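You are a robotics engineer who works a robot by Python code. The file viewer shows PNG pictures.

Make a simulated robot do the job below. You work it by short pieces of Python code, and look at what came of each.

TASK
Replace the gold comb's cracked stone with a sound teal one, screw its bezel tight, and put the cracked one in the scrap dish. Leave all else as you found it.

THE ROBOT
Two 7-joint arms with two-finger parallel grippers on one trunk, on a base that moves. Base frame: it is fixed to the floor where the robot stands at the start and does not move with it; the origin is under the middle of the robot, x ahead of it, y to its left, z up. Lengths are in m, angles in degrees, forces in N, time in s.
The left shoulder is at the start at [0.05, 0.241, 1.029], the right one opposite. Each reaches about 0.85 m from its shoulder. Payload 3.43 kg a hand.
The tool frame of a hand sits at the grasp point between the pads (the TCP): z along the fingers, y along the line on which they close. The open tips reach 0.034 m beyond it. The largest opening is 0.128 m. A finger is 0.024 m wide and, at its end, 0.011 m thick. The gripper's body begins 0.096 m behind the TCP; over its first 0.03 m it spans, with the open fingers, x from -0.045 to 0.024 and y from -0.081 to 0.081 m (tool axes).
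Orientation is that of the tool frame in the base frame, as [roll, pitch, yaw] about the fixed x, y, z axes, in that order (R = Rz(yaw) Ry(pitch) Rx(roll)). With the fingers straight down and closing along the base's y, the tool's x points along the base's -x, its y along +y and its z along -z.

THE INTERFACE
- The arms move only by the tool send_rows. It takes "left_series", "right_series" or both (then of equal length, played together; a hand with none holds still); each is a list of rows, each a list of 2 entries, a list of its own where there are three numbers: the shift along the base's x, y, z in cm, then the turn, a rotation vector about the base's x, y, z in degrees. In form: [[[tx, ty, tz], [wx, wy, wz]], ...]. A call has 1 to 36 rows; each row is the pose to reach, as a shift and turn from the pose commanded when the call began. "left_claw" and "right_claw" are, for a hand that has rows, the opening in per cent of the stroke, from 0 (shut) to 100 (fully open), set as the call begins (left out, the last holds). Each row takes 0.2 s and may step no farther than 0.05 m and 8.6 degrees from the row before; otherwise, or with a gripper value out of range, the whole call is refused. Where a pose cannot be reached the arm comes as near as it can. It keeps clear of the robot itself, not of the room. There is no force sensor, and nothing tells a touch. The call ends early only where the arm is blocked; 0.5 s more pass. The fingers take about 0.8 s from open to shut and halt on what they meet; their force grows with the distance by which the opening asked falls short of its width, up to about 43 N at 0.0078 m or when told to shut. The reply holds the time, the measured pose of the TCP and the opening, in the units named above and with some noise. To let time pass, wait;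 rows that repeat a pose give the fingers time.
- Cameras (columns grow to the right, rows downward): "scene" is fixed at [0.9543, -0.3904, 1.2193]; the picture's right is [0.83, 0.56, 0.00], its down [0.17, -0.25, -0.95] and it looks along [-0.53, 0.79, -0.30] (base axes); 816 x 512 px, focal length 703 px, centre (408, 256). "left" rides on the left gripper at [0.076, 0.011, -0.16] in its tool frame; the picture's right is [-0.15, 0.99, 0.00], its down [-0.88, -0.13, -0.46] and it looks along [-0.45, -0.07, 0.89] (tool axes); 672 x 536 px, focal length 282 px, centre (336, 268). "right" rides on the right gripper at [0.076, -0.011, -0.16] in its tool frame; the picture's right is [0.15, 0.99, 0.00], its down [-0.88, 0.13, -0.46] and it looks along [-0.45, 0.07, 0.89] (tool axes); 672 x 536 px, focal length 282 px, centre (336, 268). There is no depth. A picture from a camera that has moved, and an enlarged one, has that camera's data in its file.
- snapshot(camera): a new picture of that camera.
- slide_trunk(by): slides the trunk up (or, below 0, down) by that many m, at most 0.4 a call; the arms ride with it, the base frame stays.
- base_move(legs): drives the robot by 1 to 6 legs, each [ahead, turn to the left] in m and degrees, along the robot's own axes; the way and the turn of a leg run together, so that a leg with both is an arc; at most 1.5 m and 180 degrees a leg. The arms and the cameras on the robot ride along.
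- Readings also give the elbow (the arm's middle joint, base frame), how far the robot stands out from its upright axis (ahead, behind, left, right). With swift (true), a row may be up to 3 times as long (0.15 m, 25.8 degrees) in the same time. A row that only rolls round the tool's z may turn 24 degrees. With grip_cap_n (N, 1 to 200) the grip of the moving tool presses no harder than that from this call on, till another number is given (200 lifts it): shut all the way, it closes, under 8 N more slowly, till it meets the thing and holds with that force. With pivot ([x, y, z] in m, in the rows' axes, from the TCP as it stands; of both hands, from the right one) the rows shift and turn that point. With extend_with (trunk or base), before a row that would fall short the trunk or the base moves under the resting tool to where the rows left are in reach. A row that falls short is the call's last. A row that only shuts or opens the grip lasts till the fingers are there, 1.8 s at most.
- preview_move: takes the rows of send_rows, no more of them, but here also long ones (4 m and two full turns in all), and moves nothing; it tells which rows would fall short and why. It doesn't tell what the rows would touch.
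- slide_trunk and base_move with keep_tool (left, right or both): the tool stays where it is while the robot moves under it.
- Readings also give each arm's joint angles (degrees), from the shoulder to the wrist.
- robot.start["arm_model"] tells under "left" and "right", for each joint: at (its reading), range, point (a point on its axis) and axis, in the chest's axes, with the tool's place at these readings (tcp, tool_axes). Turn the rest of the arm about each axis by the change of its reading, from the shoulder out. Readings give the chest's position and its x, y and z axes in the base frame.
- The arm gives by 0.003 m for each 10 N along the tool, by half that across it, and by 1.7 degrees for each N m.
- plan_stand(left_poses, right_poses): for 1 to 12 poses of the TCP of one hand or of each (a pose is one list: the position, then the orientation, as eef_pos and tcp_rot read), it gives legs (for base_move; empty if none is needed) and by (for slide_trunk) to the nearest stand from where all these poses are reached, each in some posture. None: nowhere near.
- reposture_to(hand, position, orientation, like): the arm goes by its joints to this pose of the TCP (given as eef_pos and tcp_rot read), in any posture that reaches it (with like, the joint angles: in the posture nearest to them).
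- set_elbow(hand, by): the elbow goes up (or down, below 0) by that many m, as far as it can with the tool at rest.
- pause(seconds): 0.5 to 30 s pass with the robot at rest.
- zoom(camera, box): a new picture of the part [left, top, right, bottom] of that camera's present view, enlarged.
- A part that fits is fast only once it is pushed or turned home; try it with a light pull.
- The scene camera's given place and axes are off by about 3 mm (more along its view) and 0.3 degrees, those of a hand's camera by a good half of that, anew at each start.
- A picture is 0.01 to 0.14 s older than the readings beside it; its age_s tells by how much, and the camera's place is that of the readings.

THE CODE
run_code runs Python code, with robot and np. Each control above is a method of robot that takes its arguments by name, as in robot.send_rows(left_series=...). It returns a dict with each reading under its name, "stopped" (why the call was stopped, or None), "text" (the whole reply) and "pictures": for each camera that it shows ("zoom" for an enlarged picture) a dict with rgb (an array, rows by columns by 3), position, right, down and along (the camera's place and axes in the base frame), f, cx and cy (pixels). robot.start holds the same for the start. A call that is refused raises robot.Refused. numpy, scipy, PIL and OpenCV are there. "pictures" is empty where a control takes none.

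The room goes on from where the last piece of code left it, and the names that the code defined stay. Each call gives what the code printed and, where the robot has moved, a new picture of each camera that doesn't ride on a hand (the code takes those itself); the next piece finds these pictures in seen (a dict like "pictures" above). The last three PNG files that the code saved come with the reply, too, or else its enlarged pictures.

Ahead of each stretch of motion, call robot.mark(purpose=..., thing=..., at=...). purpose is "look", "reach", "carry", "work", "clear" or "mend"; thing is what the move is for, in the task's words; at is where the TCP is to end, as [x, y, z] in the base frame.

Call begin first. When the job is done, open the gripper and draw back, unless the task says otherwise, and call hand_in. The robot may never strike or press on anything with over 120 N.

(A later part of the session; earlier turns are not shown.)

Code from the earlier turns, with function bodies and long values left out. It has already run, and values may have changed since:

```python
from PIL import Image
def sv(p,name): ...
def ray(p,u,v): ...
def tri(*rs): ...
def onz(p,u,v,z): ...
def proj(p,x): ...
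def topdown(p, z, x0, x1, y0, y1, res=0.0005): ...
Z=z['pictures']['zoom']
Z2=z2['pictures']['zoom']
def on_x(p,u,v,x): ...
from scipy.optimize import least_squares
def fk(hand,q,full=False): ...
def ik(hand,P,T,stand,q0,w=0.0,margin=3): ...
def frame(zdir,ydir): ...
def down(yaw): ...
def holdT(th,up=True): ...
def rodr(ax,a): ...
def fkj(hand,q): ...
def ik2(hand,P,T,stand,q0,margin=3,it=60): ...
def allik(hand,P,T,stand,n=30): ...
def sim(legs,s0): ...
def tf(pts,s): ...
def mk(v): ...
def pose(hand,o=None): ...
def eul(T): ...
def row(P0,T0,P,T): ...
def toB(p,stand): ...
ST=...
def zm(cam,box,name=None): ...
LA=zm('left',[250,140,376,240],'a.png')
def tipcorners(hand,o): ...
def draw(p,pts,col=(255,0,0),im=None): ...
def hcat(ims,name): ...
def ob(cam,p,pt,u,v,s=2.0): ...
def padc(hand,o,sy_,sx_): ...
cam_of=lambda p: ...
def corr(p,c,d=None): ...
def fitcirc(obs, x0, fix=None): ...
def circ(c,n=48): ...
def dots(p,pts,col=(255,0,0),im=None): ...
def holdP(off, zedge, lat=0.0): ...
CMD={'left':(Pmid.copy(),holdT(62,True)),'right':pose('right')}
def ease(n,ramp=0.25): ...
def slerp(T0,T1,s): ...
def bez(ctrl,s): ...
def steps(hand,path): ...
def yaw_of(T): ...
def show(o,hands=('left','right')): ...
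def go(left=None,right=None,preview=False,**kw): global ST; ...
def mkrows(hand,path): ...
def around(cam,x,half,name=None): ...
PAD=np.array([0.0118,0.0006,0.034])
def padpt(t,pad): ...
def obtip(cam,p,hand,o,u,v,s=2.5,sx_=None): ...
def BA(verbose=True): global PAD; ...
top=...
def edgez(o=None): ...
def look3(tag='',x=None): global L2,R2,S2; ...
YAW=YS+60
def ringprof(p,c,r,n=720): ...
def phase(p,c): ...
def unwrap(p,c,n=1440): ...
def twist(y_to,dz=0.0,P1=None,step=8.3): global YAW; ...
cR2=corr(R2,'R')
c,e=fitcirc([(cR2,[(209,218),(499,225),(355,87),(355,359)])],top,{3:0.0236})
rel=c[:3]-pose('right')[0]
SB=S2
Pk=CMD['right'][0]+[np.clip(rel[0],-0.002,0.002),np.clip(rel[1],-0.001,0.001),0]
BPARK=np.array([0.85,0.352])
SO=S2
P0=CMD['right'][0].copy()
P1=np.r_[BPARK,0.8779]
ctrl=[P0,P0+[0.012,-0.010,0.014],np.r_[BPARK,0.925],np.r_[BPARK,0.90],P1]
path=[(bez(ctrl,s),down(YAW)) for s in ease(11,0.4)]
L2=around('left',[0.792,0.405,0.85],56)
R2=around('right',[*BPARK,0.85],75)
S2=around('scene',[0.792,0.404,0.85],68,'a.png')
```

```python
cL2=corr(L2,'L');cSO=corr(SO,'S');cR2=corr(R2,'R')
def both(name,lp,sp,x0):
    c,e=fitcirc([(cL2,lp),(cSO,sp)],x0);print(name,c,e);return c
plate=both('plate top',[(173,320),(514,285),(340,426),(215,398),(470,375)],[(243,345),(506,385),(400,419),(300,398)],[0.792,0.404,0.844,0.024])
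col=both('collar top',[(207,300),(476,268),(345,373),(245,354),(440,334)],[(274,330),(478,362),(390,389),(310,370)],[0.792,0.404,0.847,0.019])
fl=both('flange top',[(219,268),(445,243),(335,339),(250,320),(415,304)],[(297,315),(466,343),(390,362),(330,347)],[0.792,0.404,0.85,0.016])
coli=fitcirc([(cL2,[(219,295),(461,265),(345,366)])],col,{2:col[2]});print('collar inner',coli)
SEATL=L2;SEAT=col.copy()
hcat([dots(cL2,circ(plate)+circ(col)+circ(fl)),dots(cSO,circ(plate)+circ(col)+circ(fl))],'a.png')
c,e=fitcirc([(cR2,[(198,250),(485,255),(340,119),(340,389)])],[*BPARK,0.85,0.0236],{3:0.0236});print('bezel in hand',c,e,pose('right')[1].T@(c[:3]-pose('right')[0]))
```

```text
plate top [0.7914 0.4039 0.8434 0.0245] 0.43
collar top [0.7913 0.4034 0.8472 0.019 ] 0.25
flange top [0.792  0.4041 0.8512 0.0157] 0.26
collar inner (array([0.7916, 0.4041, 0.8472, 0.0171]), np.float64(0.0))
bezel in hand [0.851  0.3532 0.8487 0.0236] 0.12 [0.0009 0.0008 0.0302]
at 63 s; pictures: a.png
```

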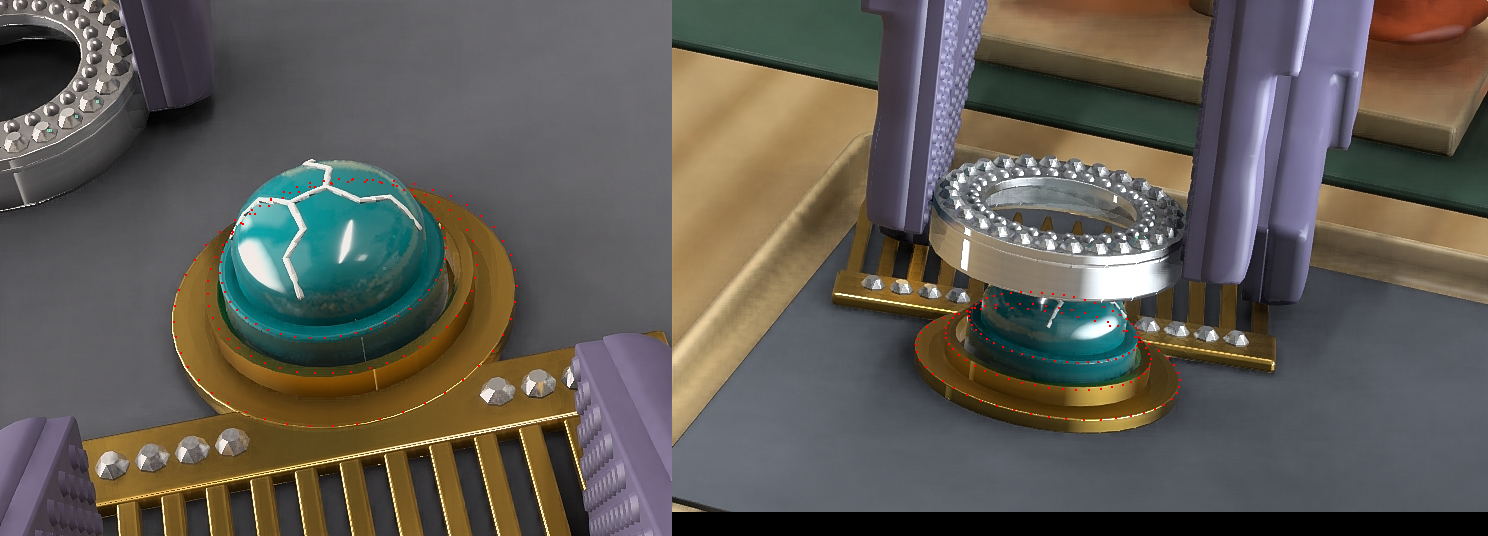

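```python
P0=CMD['right'][0].copy()
robot.mark(purpose='clear',thing="bezel",at=(P0+[0,0,0.02]).tolist())
o=go(right=[(P0,down(YAW))],right_claw=44)
P1=np.array([0.7922,0.4036,0.903])
robot.mark(purpose='reach',thing="cracked stone",at=[0.7922,0.4036,0.881])
ctrl=[P0,P0+[0,0,0.035],P0+[-0.005,0.005,0.05],P1+[0,0,0.018],P1]
path=[(bez(ctrl,s),down(YAW)) for s in ease(10,0.4)]
print([p[0].round(3).tolist() for p in path])
o=go(right=path)
look3(x=[0.792,0.403,0.853])
```

```text
t 64.0 stopped None
left [0.7839 0.4734 0.8696] err mm [-0.7  0.   4.8] rot err [-0.37 -0.24  0.11] gap 0.0589 [71.0, 22.3, -69.5, 46.2, 131.0, -78.2, 92.6]
right [0.8495 0.3516 0.878 ] err mm [-0.5 -0.4  0.1] rot err [-0.07 -0.21 -0.1 ] gap 0.0568 [99.4, 6.4, -107.8, 46.1, -71.8, 84.7, -43.2]
["right joints allow a turn about the tool's z of: [220.0, -130.0]"]
[[0.85, 0.352, 0.883], [0.849, 0.353, 0.892], [0.847, 0.355, 0.903], [0.841, 0.361, 0.913], [0.83, 0.37, 0.918], [0.817, 0.382, 0.918], [0.804, 0.394, 0.915], [0.796, 0.401, 0.91], [0.793, 0.403, 0.906], [0.792, 0.404, 0.903]]
t 66.4 stopped None
left [0.7839 0.4734 0.8696] err mm [-0.7  0.   4.8] rot err [-0.37 -0.24  0.11] gap 0.0589 [71.0, 22.3, -69.5, 46.2, 131.0, -78.2, 92.6]
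right [0.7915 0.404  0.9042] err mm [-0.7  0.4  1.2] rot err [-0.07 -0.21 -0.1 ] gap 0.0568 [102.9, 2.6, -105.8, 53.7, -70.8, 85.8, -32.0]
["right joints allow a turn about the tool's z of: [210.0, -140.0]"]
at 66 s; pictures: scene, s.png, h.png
```

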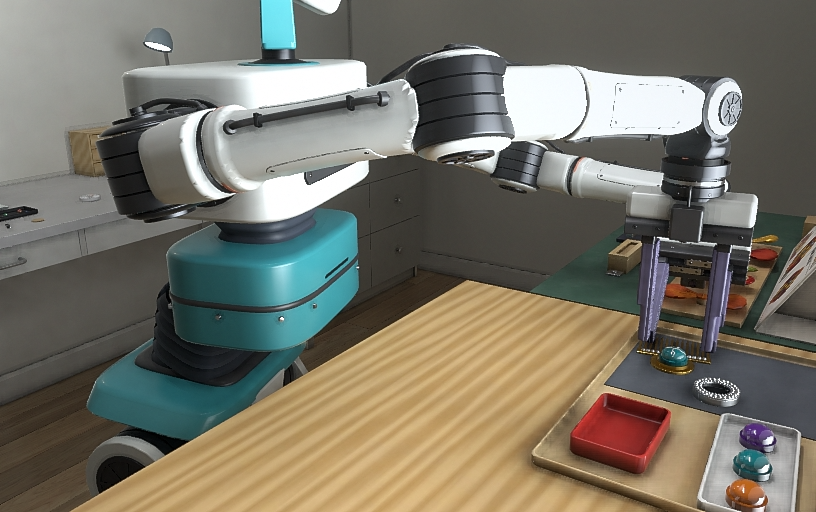

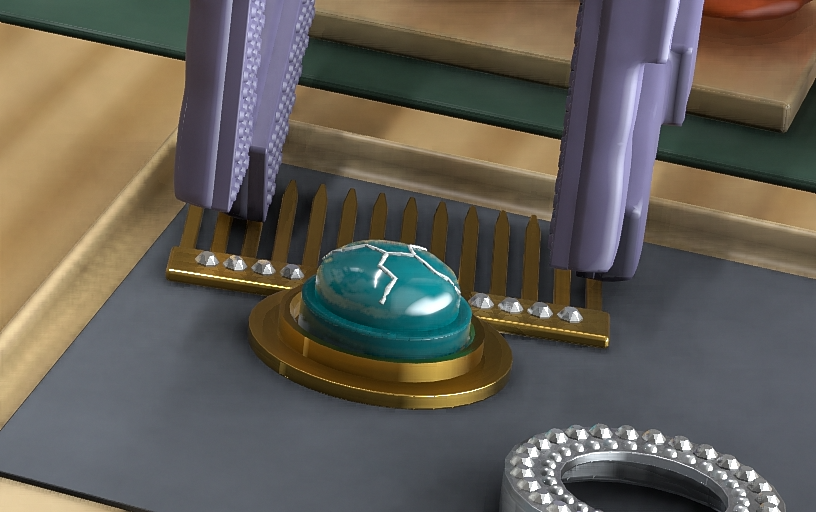

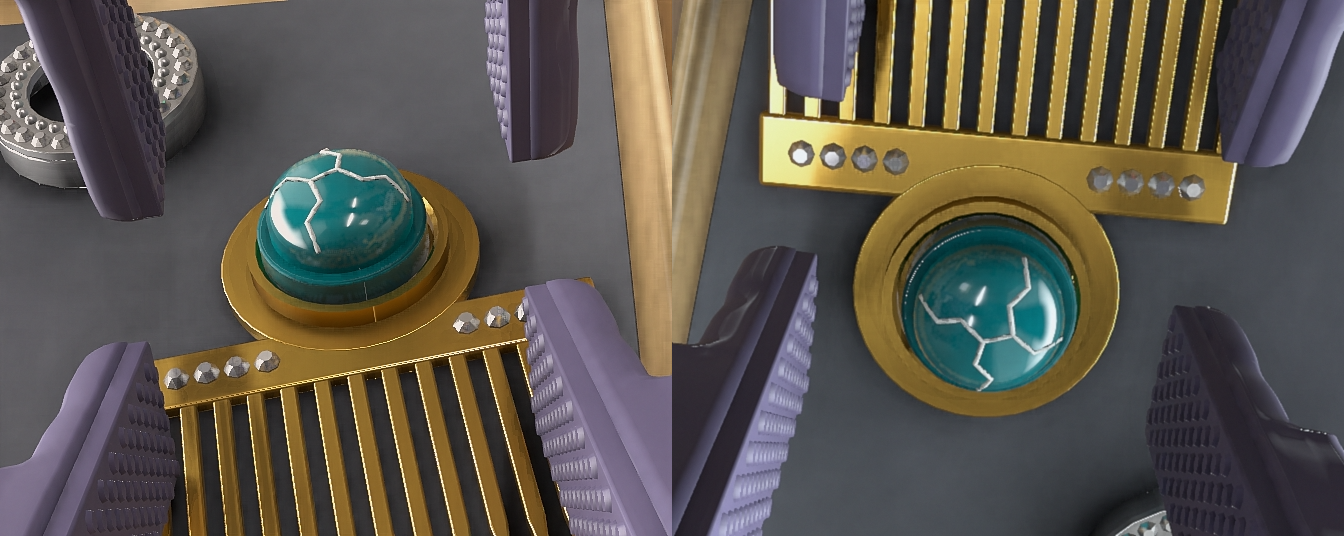

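```python
cR2=corr(R2,'R');cS2=corr(S2,'S');cL2=corr(L2,'L')
c,e=fitcirc([(cR2,[(232,312),(408,314),(319,226)])],fl,{2:0.8512});print(c,e,'rel',c[:3]-pose('right')[0])
c2,e=fitcirc([(cR2,[(181,290),(447,290),(314,166),(314,416)])],plate,{2:0.8434});print(c2,e,'rel',c2[:3]-pose('right')[0])
P0=CMD['right'][0].copy();P1=np.array([0.7925,0.4036,0.8808])
o=go(right=[(P0+(P1-P0)*s,down(YAW)) for s in ease(5,0.5)],right_claw=31)
look3(x=[0.792,0.403,0.853])
```

```text
[0.792  0.4041 0.8512 0.0158] 0.0 rel [ 0.0005  0.0001 -0.053 ]
[0.791  0.4038 0.8434 0.0245] 0.16 rel [-0.0005 -0.0002 -0.0608]
t 67.7 stopped None
left [0.7839 0.4734 0.8696] err mm [-0.7  0.   4.8] rot err [-0.37 -0.24  0.11] gap 0.0589 [71.0, 22.3, -69.6, 46.2, 131.0, -78.2, 92.6]
right [0.7934 0.4028 0.8813] err mm [ 0.9 -0.8  0.5] rot err [-0.17 -0.23 -0.1 ] gap 0.0395 [100.9, 2.8, -106.6, 54.2, -72.0, 83.8, -31.7]
["right joints allow a turn about the tool's z of: [210.0, -140.0]"]
at 68 s; pictures: scene, s.png, h.png
```

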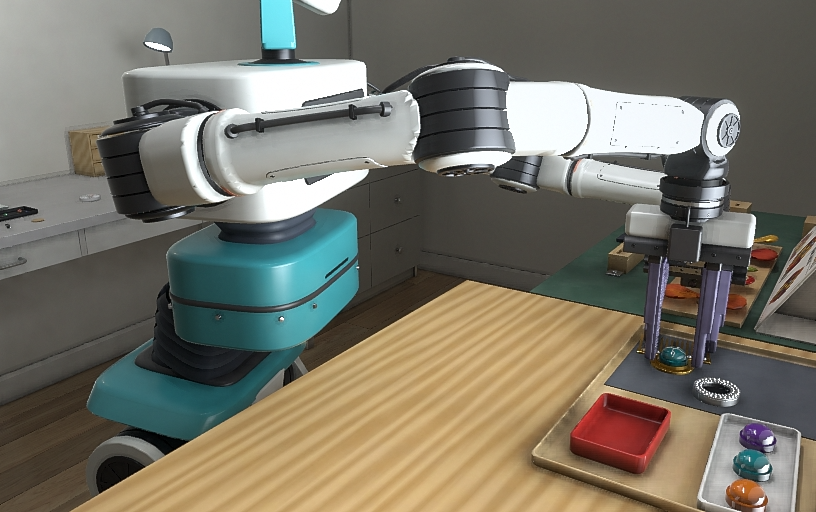

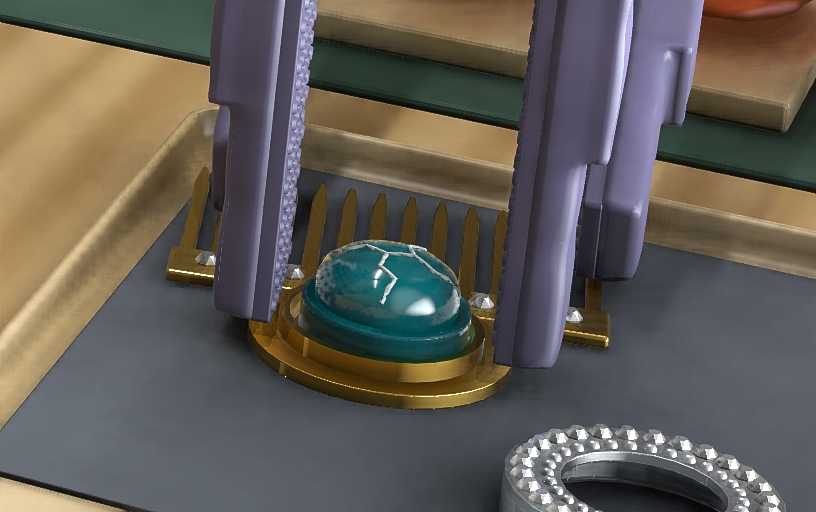

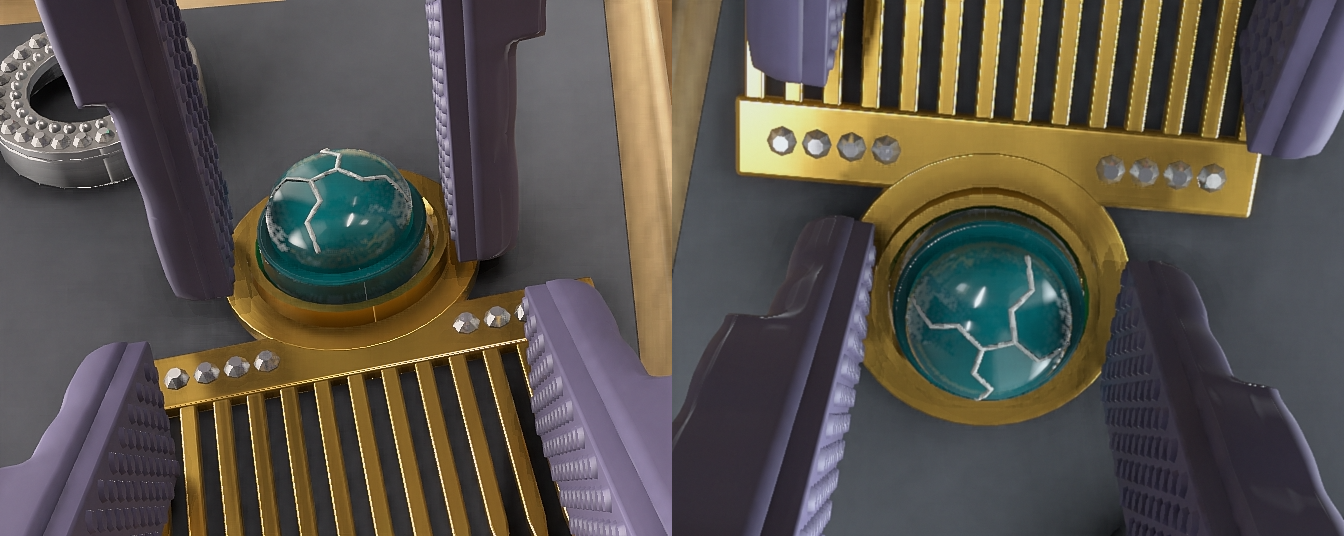

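```python
cR2=corr(R2,'R');cS2=corr(S2,'S');cL2=corr(L2,'L')
def tcp_from(obs):
    P,T=pose('right');g=ST['right_finger_gap'];ids=[]
    for p,u,v in obs:
        ids.append(min([(a_,b_) for a_ in(-1,1) for b_ in(-1,1)],key=lambda ab:np.linalg.norm(proj(p,padpt((P,T,g,*ab),PAD))-[u,v])))
    r=least_squares(lambda x:np.concatenate([proj(p,padpt((x,T,g,*ab),PAD))-[u,v] for (p,u,v),ab in zip(obs,ids)]),P,x_scale=0.001)
    return r.x,r.fun.round(1),ids
x,res,ids=tcp_from([(cS2,270,321),(cS2,496,363),(cL2,233,295),(cL2,458,261)]);print(x,res,ids,'tip z',x[2]-PAD[2],'collar',col,'flange',fl)
```

```text
[0.7924 0.4042 0.8814] [ 4.1  1.6 -1.8 -1.5  2.6 -0.4 -0.5 -0.2] [(-1, -1), (1, -1), (1, 1), (-1, 1)] tip z 0.848198893906131 collar [0.7913 0.4034 0.8472 0.019 ] flange [0.792  0.4041 0.8512 0.0157]
at 68 s; pictures: none, as the robot has not moved
```

```python
cZ=corr(Z,'S');cLA=corr(LA,'L')
D=[tri(ray(cZ,*a_),ray(cLA,*b_)) for a_,b_ in [((305,227),(586,295)),((464,268),(381,299)),((398,379),(407,122)),((224,324),(592,111))]]
for d in D: print(d)
DISH=np.mean([d[0] for d in D],0);print(DISH)
W=[tri(ray(corr(Z2,'S'),*a_),ray(cLA,*b_)) for a_,b_ in [((352,20),(240,397)),((735,108),(38,412)),((228,445),(277,107))]]
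for d in W: print(d)
P0=CMD['right'][0].copy()
robot.mark(purpose='carry',thing="cracked stone",at=[DISH[0],DISH[1],0.882])
o=go(right=[(P0,down(YAW))],right_claw=0,grip_cap_n=18)
o=go(right=[(P0+[0,0,dz],down(YAW)) for dz in (0.002,0.006,0.013,0.022)])
look3(x=[0.792,0.403,0.858])
```

```text
(array([0.7563, 0.2626, 0.8576]), [0.0008746506465954993, 0.0008746506465953575])
(array([0.8224, 0.2617, 0.8589]), [0.0011449766314614086, 0.0011449766314613947])
(array([0.8231, 0.1692, 0.8585]), [0.0008274095833996033, 0.0008274095833997924])
(array([0.7568, 0.1695, 0.8586]), [0.00038479901917739043, 0.0003847990191773834])
[0.7896 0.2157 0.8584]
(array([0.8656, 0.2965, 0.8521]), [0.0013509733800948624, 0.0013509733800947895])
(array([0.9323, 0.3003, 0.8525]), [0.0014982028294913245, 0.001498202829491718])
(array([0.876 , 0.1452, 0.8516]), [0.0008029623765466428, 0.0008029623765464766])
t 68.5 stopped None
left [0.784  0.4734 0.8696] err mm [-0.6  0.   4.8] rot err [-0.37 -0.24  0.11] gap 0.0589 [71.0, 22.3, -69.5, 46.2, 131.0, -78.2, 92.6]
right [0.792  0.4035 0.8807] err mm [-0.5 -0.1 -0.1] rot err [ 0.3   0.04 -0.2 ] gap 0.0369 [100.8, 3.2, -106.4, 54.5, -71.8, 83.5, -31.7]
["right joints allow a turn about the tool's z of: [210.0, -140.0]"]
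t 69.8 stopped None
left [0.784  0.4734 0.8696] err mm [-0.6  0.   4.8] rot err [-0.37 -0.24  0.11] gap 0.0589 [71.0, 22.3, -69.5, 46.2, 131.0, -78.2, 92.6]
right [0.791  0.4032 0.9036] err mm [-1.5 -0.4  0.8] rot err [-0.21  0.07 -0.2 ] gap 0.0174 [102.6, 2.4, -105.5, 53.1, -70.9, 86.2, -32.2]
["right joints allow a turn about the tool's z of: [210.0, -140.0]"]
at 70 s; pictures: scene, s.png, h.png
```

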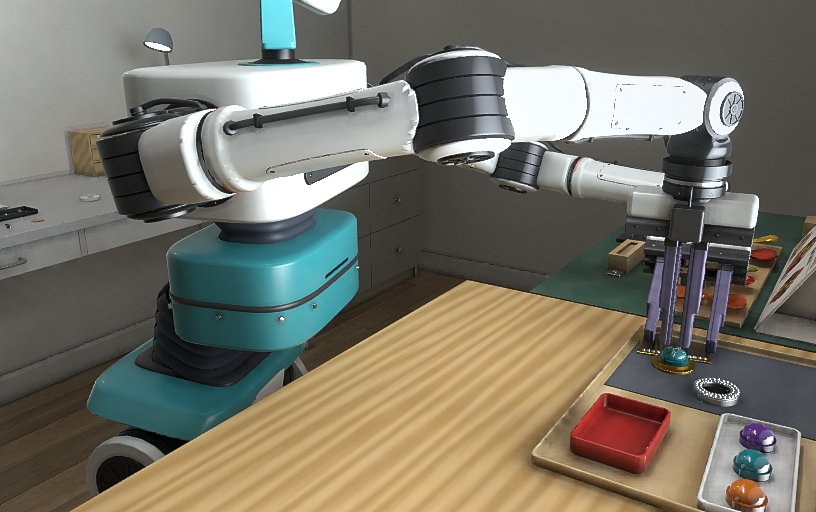

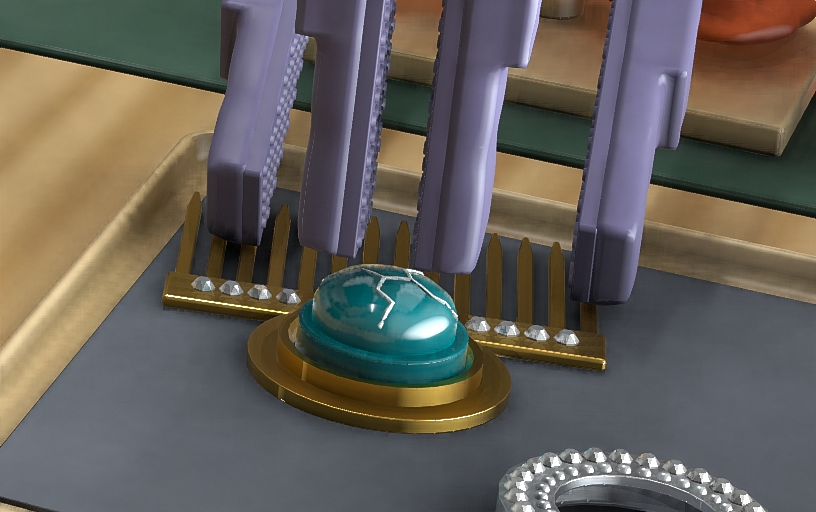

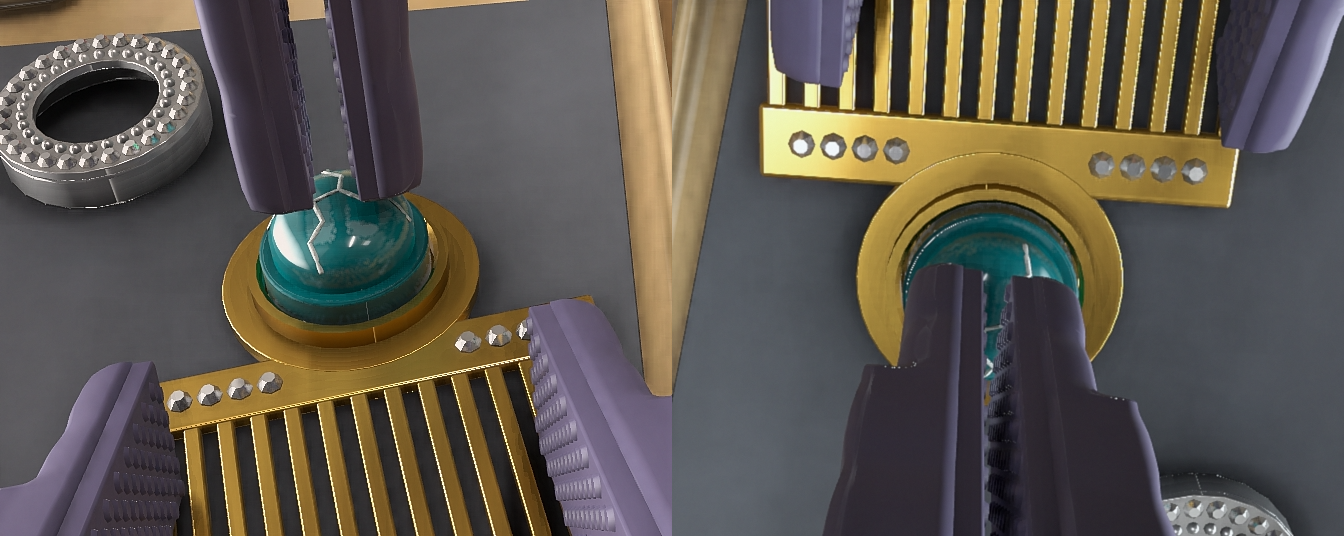

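```python
P0=CMD['right'][0].copy();P1=np.array([0.7925,0.4038,0.8821])
robot.mark(purpose='mend',thing="cracked stone",at=P1.tolist())
o=go(right=[(P0,down(YAW))],right_claw=31)
o=go(right=[(P0+(P1-P0)*s,down(YAW)) for s in ease(5,0.5)])
o=go(right=[(P1,down(YAW))],right_claw=0,grip_cap_n=18)
look3(x=[0.792,0.403,0.853])
```

```text
t 71.2 stopped None
left [0.784  0.4734 0.8696] err mm [-0.6  0.   4.8] rot err [-0.37 -0.24  0.11] gap 0.0589 [71.0, 22.3, -69.5, 46.2, 131.0, -78.2, 92.6]
right [0.7923 0.4044 0.9038] err mm [-0.2  0.8  1. ] rot err [-0.1  -0.01 -0.2 ] gap 0.04 [102.7, 2.5, -105.4, 53.2, -71.0, 86.1, -32.3]
["right joints allow a turn about the tool's z of: [210.0, -140.0]"]
t 72.7 stopped None
left [0.784  0.4734 0.8696] err mm [-0.6  0.   4.8] rot err [-0.37 -0.24  0.11] gap 0.0589 [71.0, 22.3, -69.5, 46.2, 131.0, -78.2, 92.6]
right [0.7927 0.4045 0.8829] err mm [0.2 0.7 0.8] rot err [-0.1  -0.01 -0.2 ] gap 0.04 [100.8, 2.5, -106.1, 53.6, -72.0, 84.1, -31.9]
["right joints allow a turn about the tool's z of: [210.0, -140.0]"]
t 74.0 stopped None
left [0.784  0.4734 0.8696] err mm [-0.6  0.   4.8] rot err [-0.37 -0.24  0.11] gap 0.0589 [71.0, 22.3, -69.6, 46.2, 131.0, -78.2, 92.6]
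right [0.7924 0.4039 0.8829] err mm [-0.1  0.1  0.8] rot err [ 0.03 -0.2  -0.2 ] gap 0.03 [100.9, 2.8, -106.1, 54.2, -72.1, 84.0, -31.5]
["right joints allow a turn about the tool's z of: [210.0, -140.0]"]
at 74 s; pictures: scene, s.png, h.png
```

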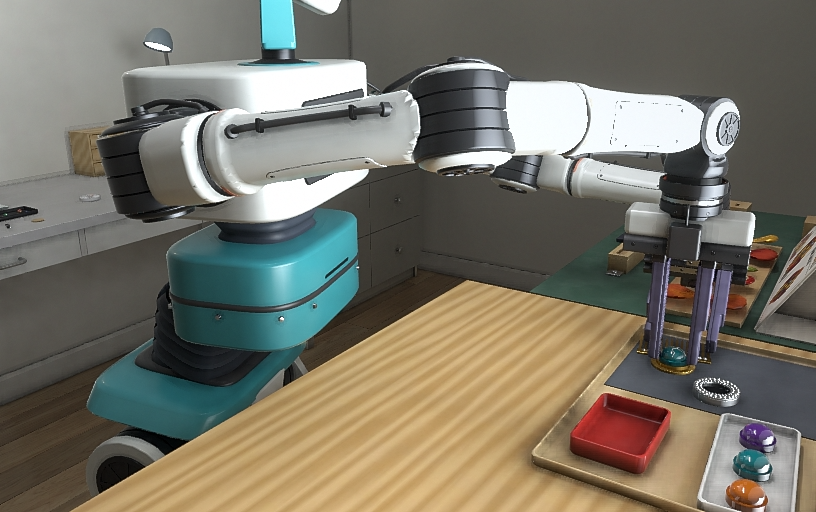

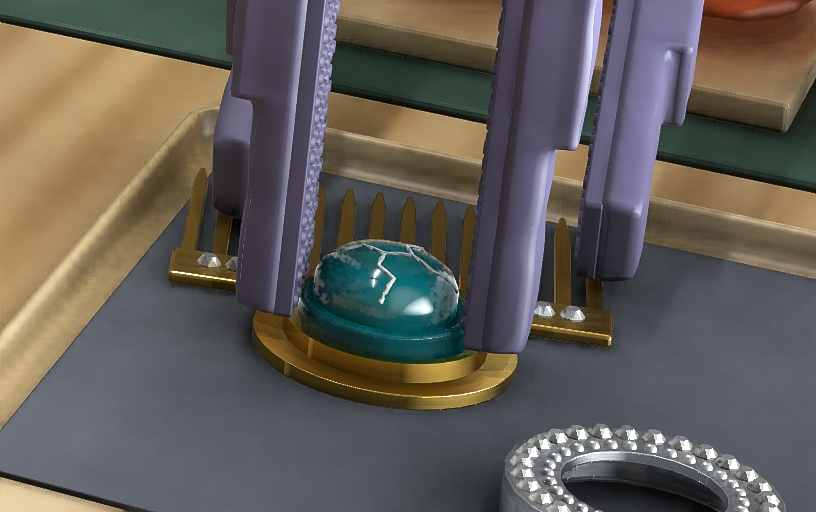

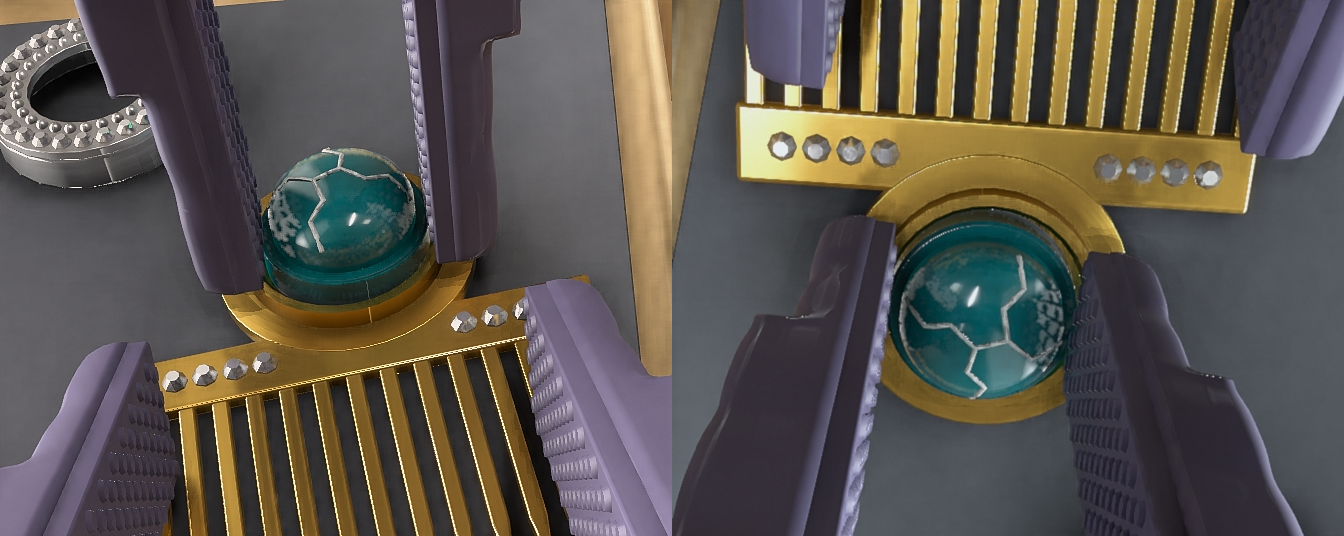

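```python
P0=CMD['right'][0].copy();ZSEAT=P0[2]
robot.mark(purpose='carry',thing="cracked stone",at=[DISH[0],DISH[1],0.882])
o=go(right=[(P0+[0,0,dz],down(YAW)) for dz in (0.0015,0.005,0.012,0.021)])
look3(x=[0.792,0.403,0.858])
```

```text
t 75.3 stopped None
left [0.784  0.4734 0.8696] err mm [-0.6  0.   4.8] rot err [-0.37 -0.24  0.11] gap 0.0589 [71.0, 22.3, -69.5, 46.2, 131.0, -78.2, 92.6]
right [0.7926 0.4049 0.9033] err mm [0.1 1.1 0.2] rot err [ 0.03 -0.2  -0.2 ] gap 0.03 [102.7, 2.8, -105.2, 53.7, -71.3, 86.0, -32.0]
["right joints allow a turn about the tool's z of: [210.0, -140.0]"]
at 75 s; pictures: scene, s.png, h.png
```

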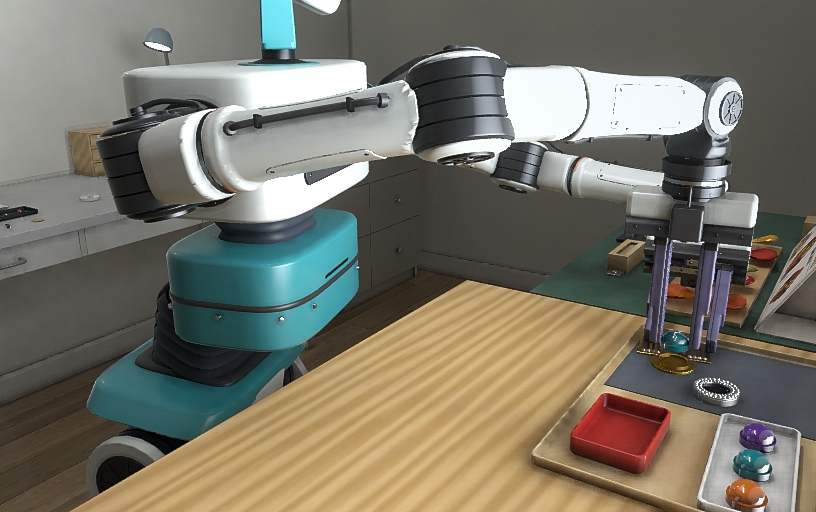

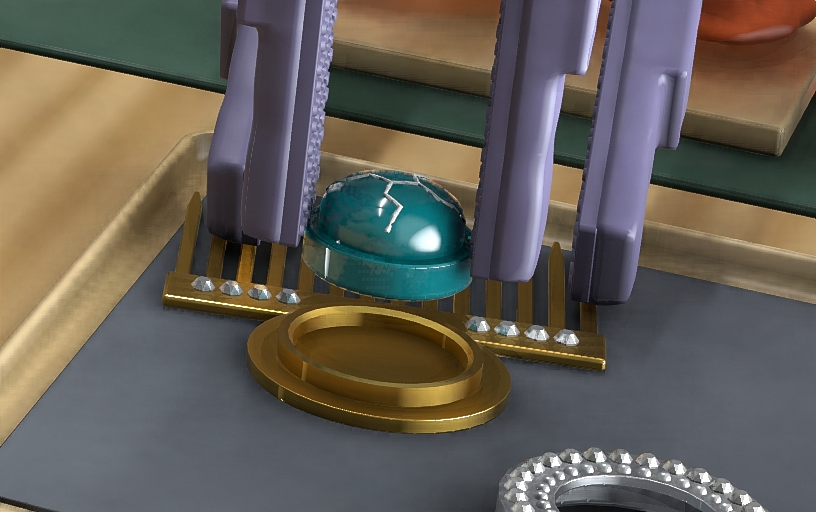

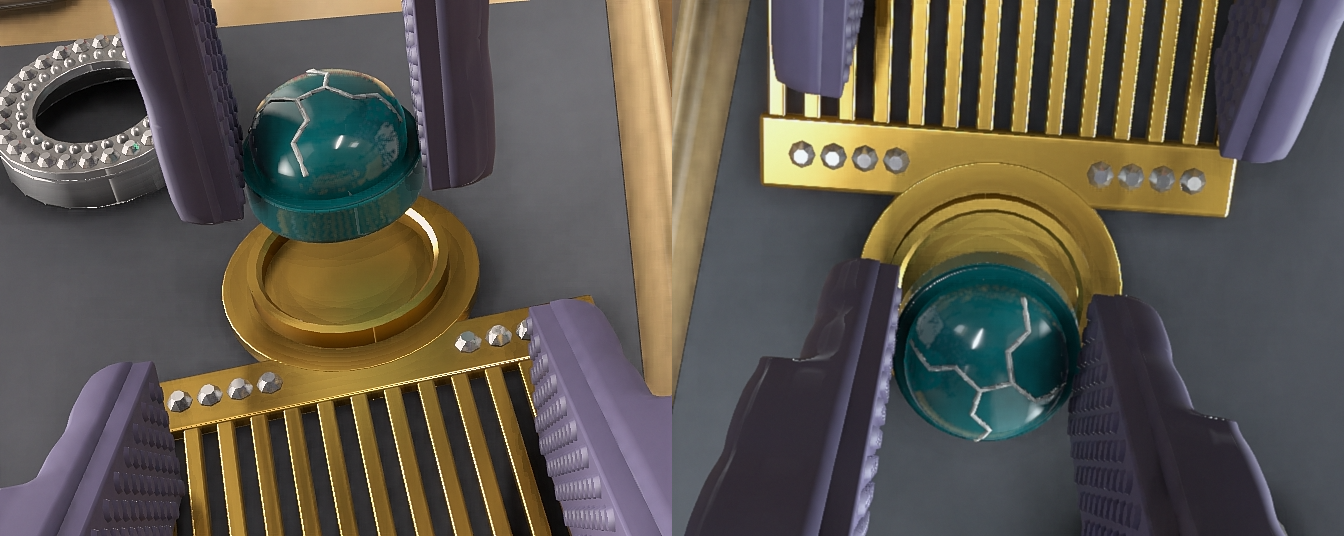

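```python
RS_ref=R2;RS_pose=pose('right');LSEAT=L2;SSEAT=S2
P0=CMD['right'][0].copy();P1=np.array([0.790,0.216,0.8812])
ctrl=[P0,P0+[0,-0.04,0.025],np.r_[P1[:2]+[0,0.02],0.95],np.r_[P1[:2],0.93],P1]
n=18;ss=ease(n,0.35);sy_=np.r_[ease(14,0.25),np.ones(4)];y0=YAW;YAW=4
path=[(bez(ctrl,s),down(y0+(YAW-y0)*t)) for s,t in zip(ss,sy_)]
print([p[0].round(3).tolist() for p in path],steps('right',path))
o=go(right=path)
R=robot.snapshot(camera='right')['pictures']['right'];R2=around('right',[0.775,0.216,0.85],100)
hcat([Image.fromarray(R['rgb']),Image.fromarray(R2['rgb'])],'h.png')
S2=around('scene',[0.79,0.216,0.855],75,'s.png')
```

```text
[[0.792, 0.401, 0.905], [0.792, 0.395, 0.908], [0.792, 0.387, 0.912], [0.792, 0.373, 0.916], [0.792, 0.356, 0.921], [0.792, 0.334, 0.926], [0.791, 0.312, 0.93], [0.791, 0.291, 0.932], [0.791, 0.272, 0.932], [0.791, 0.256, 0.931], [0.79, 0.242, 0.927], [0.79, 0.231, 0.921], [0.79, 0.223, 0.913], [0.79, 0.219, 0.905], [0.79, 0.217, 0.897], [0.79, 0.216, 0.89], [0.79, 0.216, 0.884], [0.79, 0.216, 0.881]] (np.float64(0.022292254674608453), np.float64(7.496886674968878))
t 79.1 stopped None
left [0.7839 0.4733 0.8696] err mm [-0.7 -0.1  4.8] rot err [-0.37 -0.24  0.11] gap 0.0589 [71.1, 22.4, -69.5, 46.3, 131.0, -78.2, 92.8]
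right [0.7888 0.2169 0.8829] err mm [-1.2  0.9  1.7] rot err [-0.1  -0.01 -0.1 ] gap 0.03 [103.0, 38.1, -103.6, 89.4, -79.7, 84.9, -117.0]
["right joints allow a turn about the tool's z of: [300.0, -50.0]"]
at 79 s; pictures: scene, h.png, s.png
```

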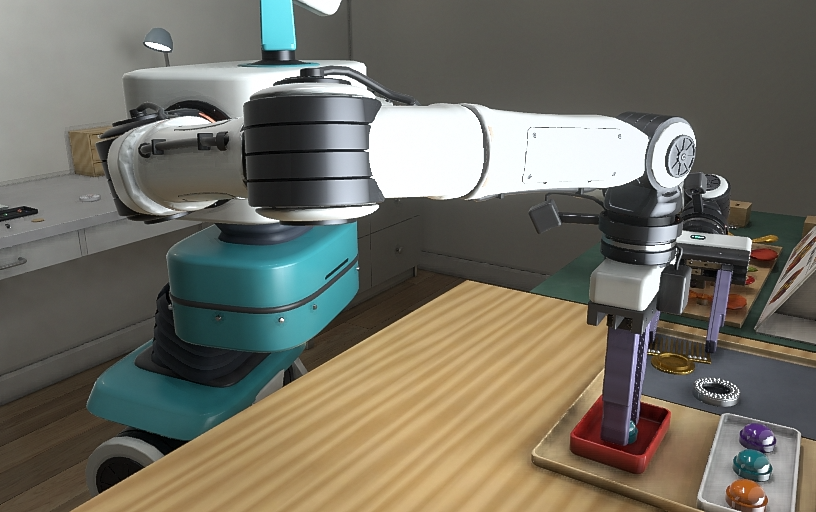

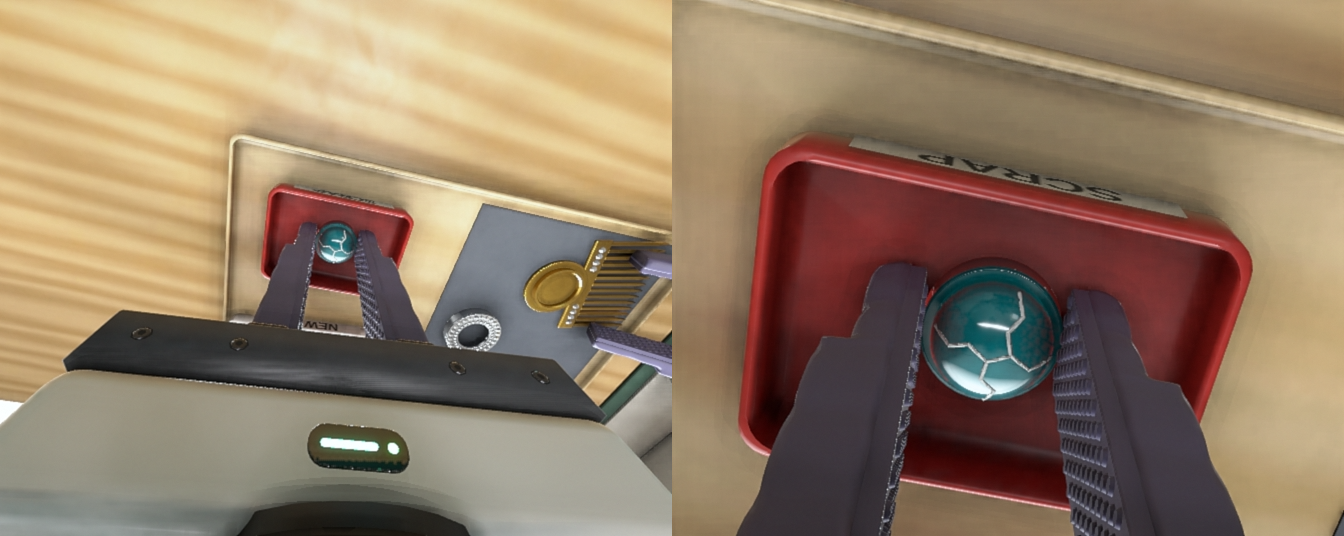

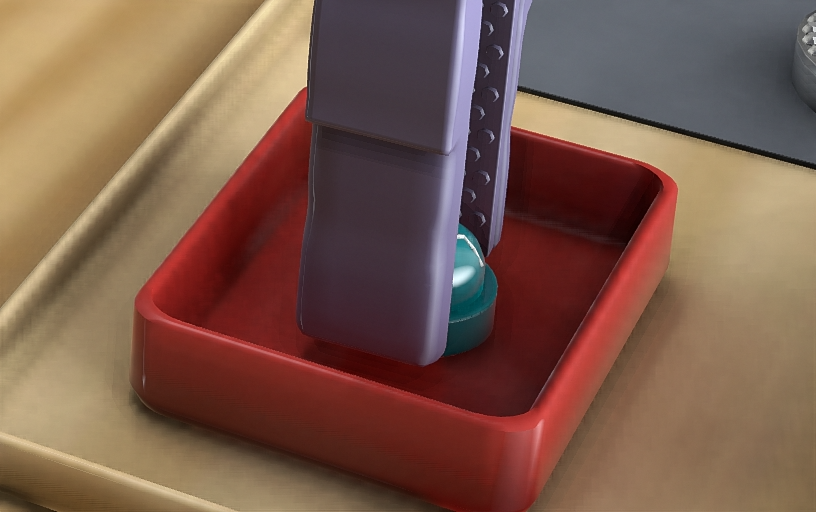

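```python
cZ2=corr(Z2,'S');cLA=corr(LA,'L')
teal,e=fitcirc([(cZ2,[(401,255),(598,294),(520,328),(440,301),(570,320),(415,229)]),(cLA,[(122,257),(211,247),(168,281),(135,275),(198,270)])],[0.906,0.23,0.85,0.016]);print('teal flange top',teal,e)
P0=CMD['right'][0]+[0,0,-0.0008]
robot.mark(purpose='clear',thing="cracked stone",at=(P0+[0,0,0.03]).tolist())
o=go(right=[(P0,down(YAW))]*2,right_claw=30)
P1=np.array([teal[0],teal[1],0.906])
robot.mark(purpose='reach',thing="sound teal stone",at=[teal[0],teal[1],0.881])
ctrl=[P0,P0+[0,0,0.045],P0+[0.01,0,0.06],P1+[-0.01,0,0.028],P1]
path=[(bez(ctrl,s),down(YAW)) for s in ease(12,0.4)]
print([p[0].round(3).tolist() for p in path])
o=go(right=path)
R2=around('right',teal[:3],75);L2=around('left',teal[:3]+[0,0,0.01],56)
hcat([Image.fromarray(L2['rgb']),Image.fromarray(R2['rgb'])],'h.png')
S2=around('scene',teal[:3]+[0,0,0.012],80,'s.png')
```

```text
teal flange top [0.904  0.2228 0.8501 0.0156] 1.61
t 80.1 stopped None
left [0.784  0.4733 0.8696] err mm [-0.6 -0.1  4.8] rot err [-0.37 -0.24  0.11] gap 0.0589 [71.1, 22.4, -69.5, 46.3, 131.0, -78.2, 92.8]
right [0.7892 0.2169 0.8805] err mm [-0.8  0.9  0.1] rot err [-0.1  -0.01 -0.1 ] gap 0.0403 [102.9, 38.1, -103.6, 89.4, -79.8, 84.7, -116.9]
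["right joints allow a turn about the tool's z of: [300.0, -50.0]"]
[[0.79, 0.216, 0.886], [0.791, 0.216, 0.894], [0.793, 0.216, 0.905], [0.799, 0.216, 0.916], [0.81, 0.217, 0.925], [0.827, 0.218, 0.929], [0.847, 0.219, 0.93], [0.869, 0.221, 0.927], [0.887, 0.222, 0.921], [0.898, 0.223, 0.914], [0.902, 0.223, 0.909], [0.904, 0.223, 0.906]]
t 82.9 stopped None
left [0.7839 0.4734 0.8696] err mm [-0.7  0.   4.8] rot err [-0.37 -0.24  0.11] gap 0.0589 [71.1, 22.4, -69.5, 46.3, 131.0, -78.2, 92.8]
right [0.9038 0.222  0.9052] err mm [-0.2 -0.8 -0.8] rot err [ 0.01 -0.1  -0.1 ] gap 0.0382 [99.6, 22.5, -100.8, 48.7, -78.7, 90.6, -141.2]
["right joints allow a turn about the tool's z of: [320.0, -30.0]"]
at 83 s; pictures: scene, h.png, s.png
```

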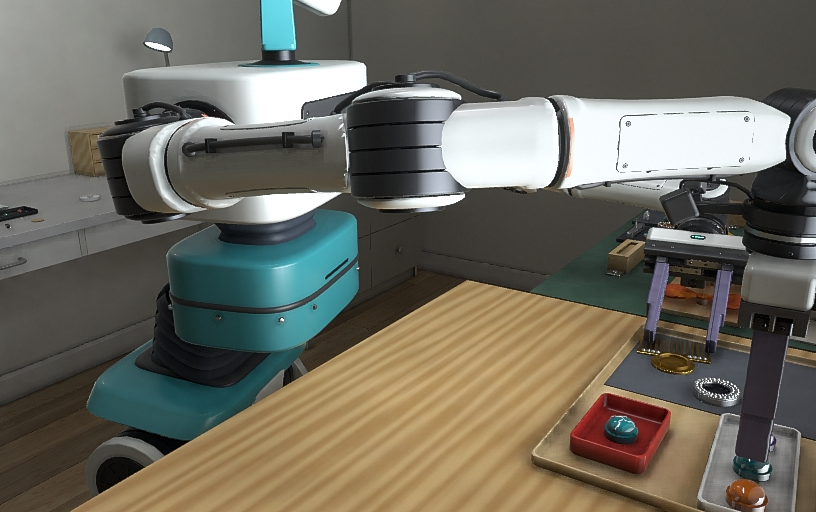

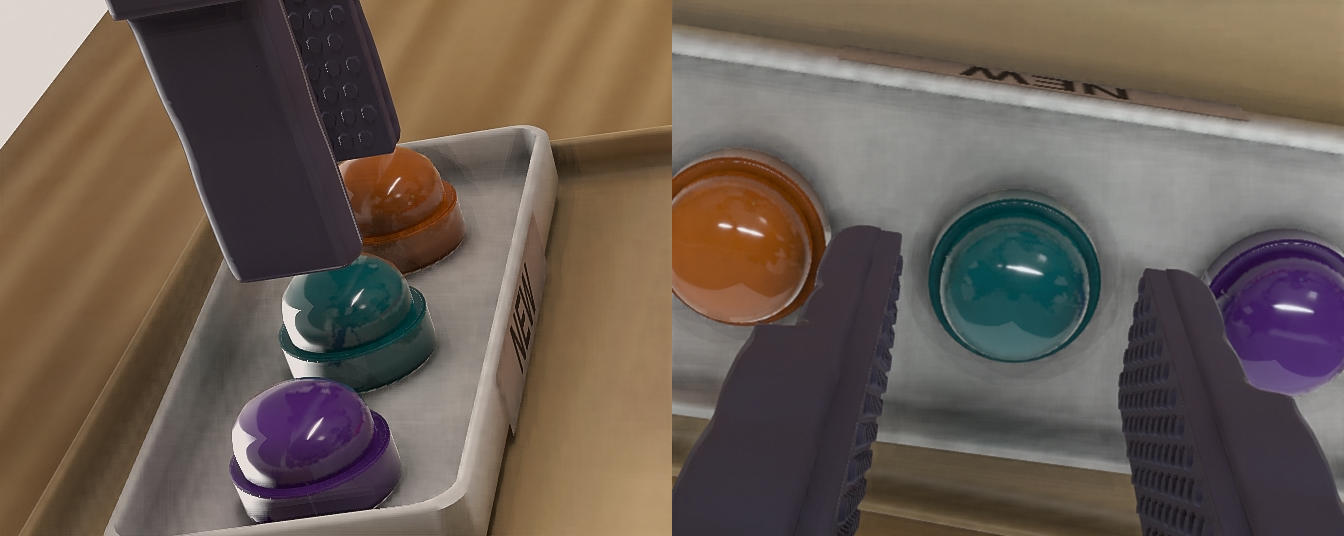

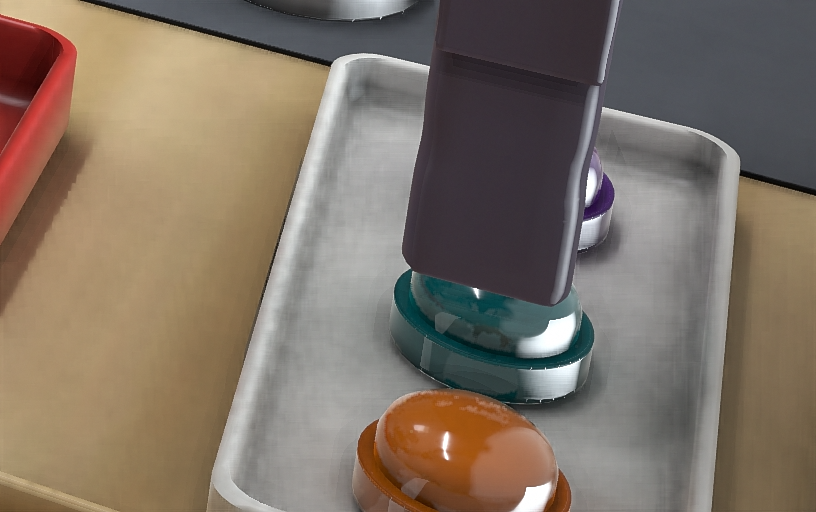

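```python
cR2=corr(R2,'R');cS2=corr(S2,'S');cL2=corr(L2,'L')
Rp=(cR2,[(257,278),(428,283),(343,197)]);Sp=(cS2,[(393,296),(594,338),(515,370),(430,341)]);Lp=(cL2,[(278,340),(426,305),(350,361)])
for n_,ob_ in [('RS',[Rp,Sp]),('RL',[Rp,Lp]),('RSL',[Rp,Sp,Lp])]: print(n_,fitcirc(ob_,teal))
print('R only',fitcirc([Rp],teal,{3:0.0158}))
# how well do the side cameras see the fingertips here?
P,T=pose('right');g=ST['right_finger_gap']
tp=list(tipcorners('right',ST).values())
hcat([draw(cL2,tp),draw(cS2,tp)],'a.png')
print('orange',fitcirc([(cR2,[(152,232),(60,156),(60,324)])],[0.907,0.17,0.85,0.0158],{3:0.0158,2:0.85})[0],'purple',fitcirc([(cR2,[(538,283),(620,239),(570,250)])],[0.9,0.275,0.85,0.0158],{3:0.0158,2:0.85})[0])
```

```text
RS (array([0.9054, 0.2246, 0.849 , 0.0156]), np.float64(0.84))
RL (array([0.9051, 0.2246, 0.8496, 0.0156]), np.float64(0.93))
RSL (array([0.9051, 0.2243, 0.8494, 0.0157]), np.float64(1.09))
R only (array([0.9067, 0.2249, 0.848 , 0.0158]), np.float64(0.0))
orange [0.9096 0.1745 0.85   0.0158] purple [0.903  0.275  0.85   0.0158]
at 83 s; pictures: a.png
```

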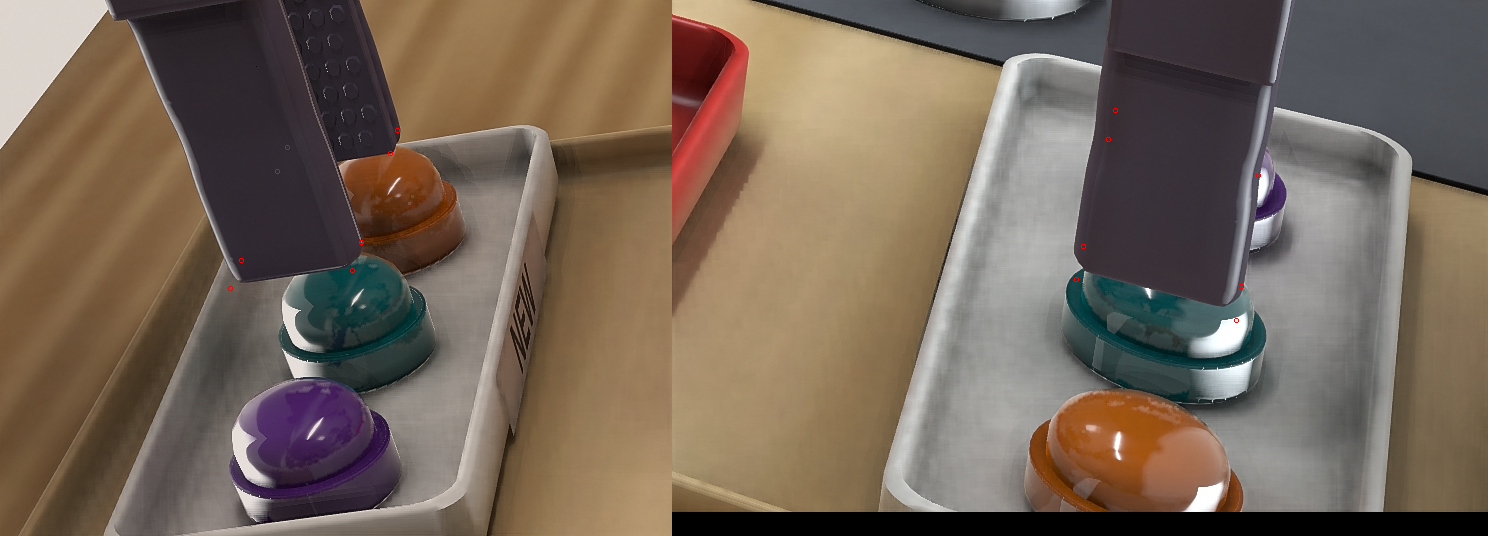

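```python
P0=CMD['right'][0].copy();P1=np.array([0.9052,0.2241,0.8800])
o=go(right=[(bez([P0,np.r_[P1[:2],0.898],P1],s),down(YAW)) for s in ease(6,0.5)])
o=go(right=[(P1,down(YAW))],right_claw=0,grip_cap_n=18)
R2=around('right',teal[:3],75);L2=around('left',teal[:3]+[0,0,0.01],56)
hcat([Image.fromarray(L2['rgb']),Image.fromarray(R2['rgb'])],'h.png')
S2=around('scene',teal[:3]+[0,0,0.012],80,'s.png')
```

```text
t 84.4 stopped None
left [0.7839 0.4734 0.8696] err mm [-0.7  0.   4.8] rot err [-0.37 -0.24  0.11] gap 0.0589 [71.1, 22.4, -69.5, 46.3, 131.0, -78.2, 92.8]
right [0.9045 0.2231 0.8797] err mm [-0.7 -1.  -0.3] rot err [ 0.01 -0.1  -0.2 ] gap 0.0382 [97.2, 22.5, -101.1, 49.0, -79.5, 88.0, -140.9]
["right joints allow a turn about the tool's z of: [320.0, -30.0]"]
t 85.9 stopped None
left [0.7839 0.4734 0.8696] err mm [-0.7  0.   4.8] rot err [-0.37 -0.24  0.11] gap 0.0589 [71.1, 22.4, -69.5, 46.3, 131.0, -78.2, 92.8]
right [0.9045 0.2236 0.88  ] err mm [-0.7 -0.5  0. ] rot err [-0.09 -0.11 -0.2 ] gap 0.0301 [97.2, 22.4, -101.1, 48.8, -79.6, 88.1, -140.9]
["right joints allow a turn about the tool's z of: [320.0, -30.0]"]
at 86 s; pictures: scene, h.png, s.png
```

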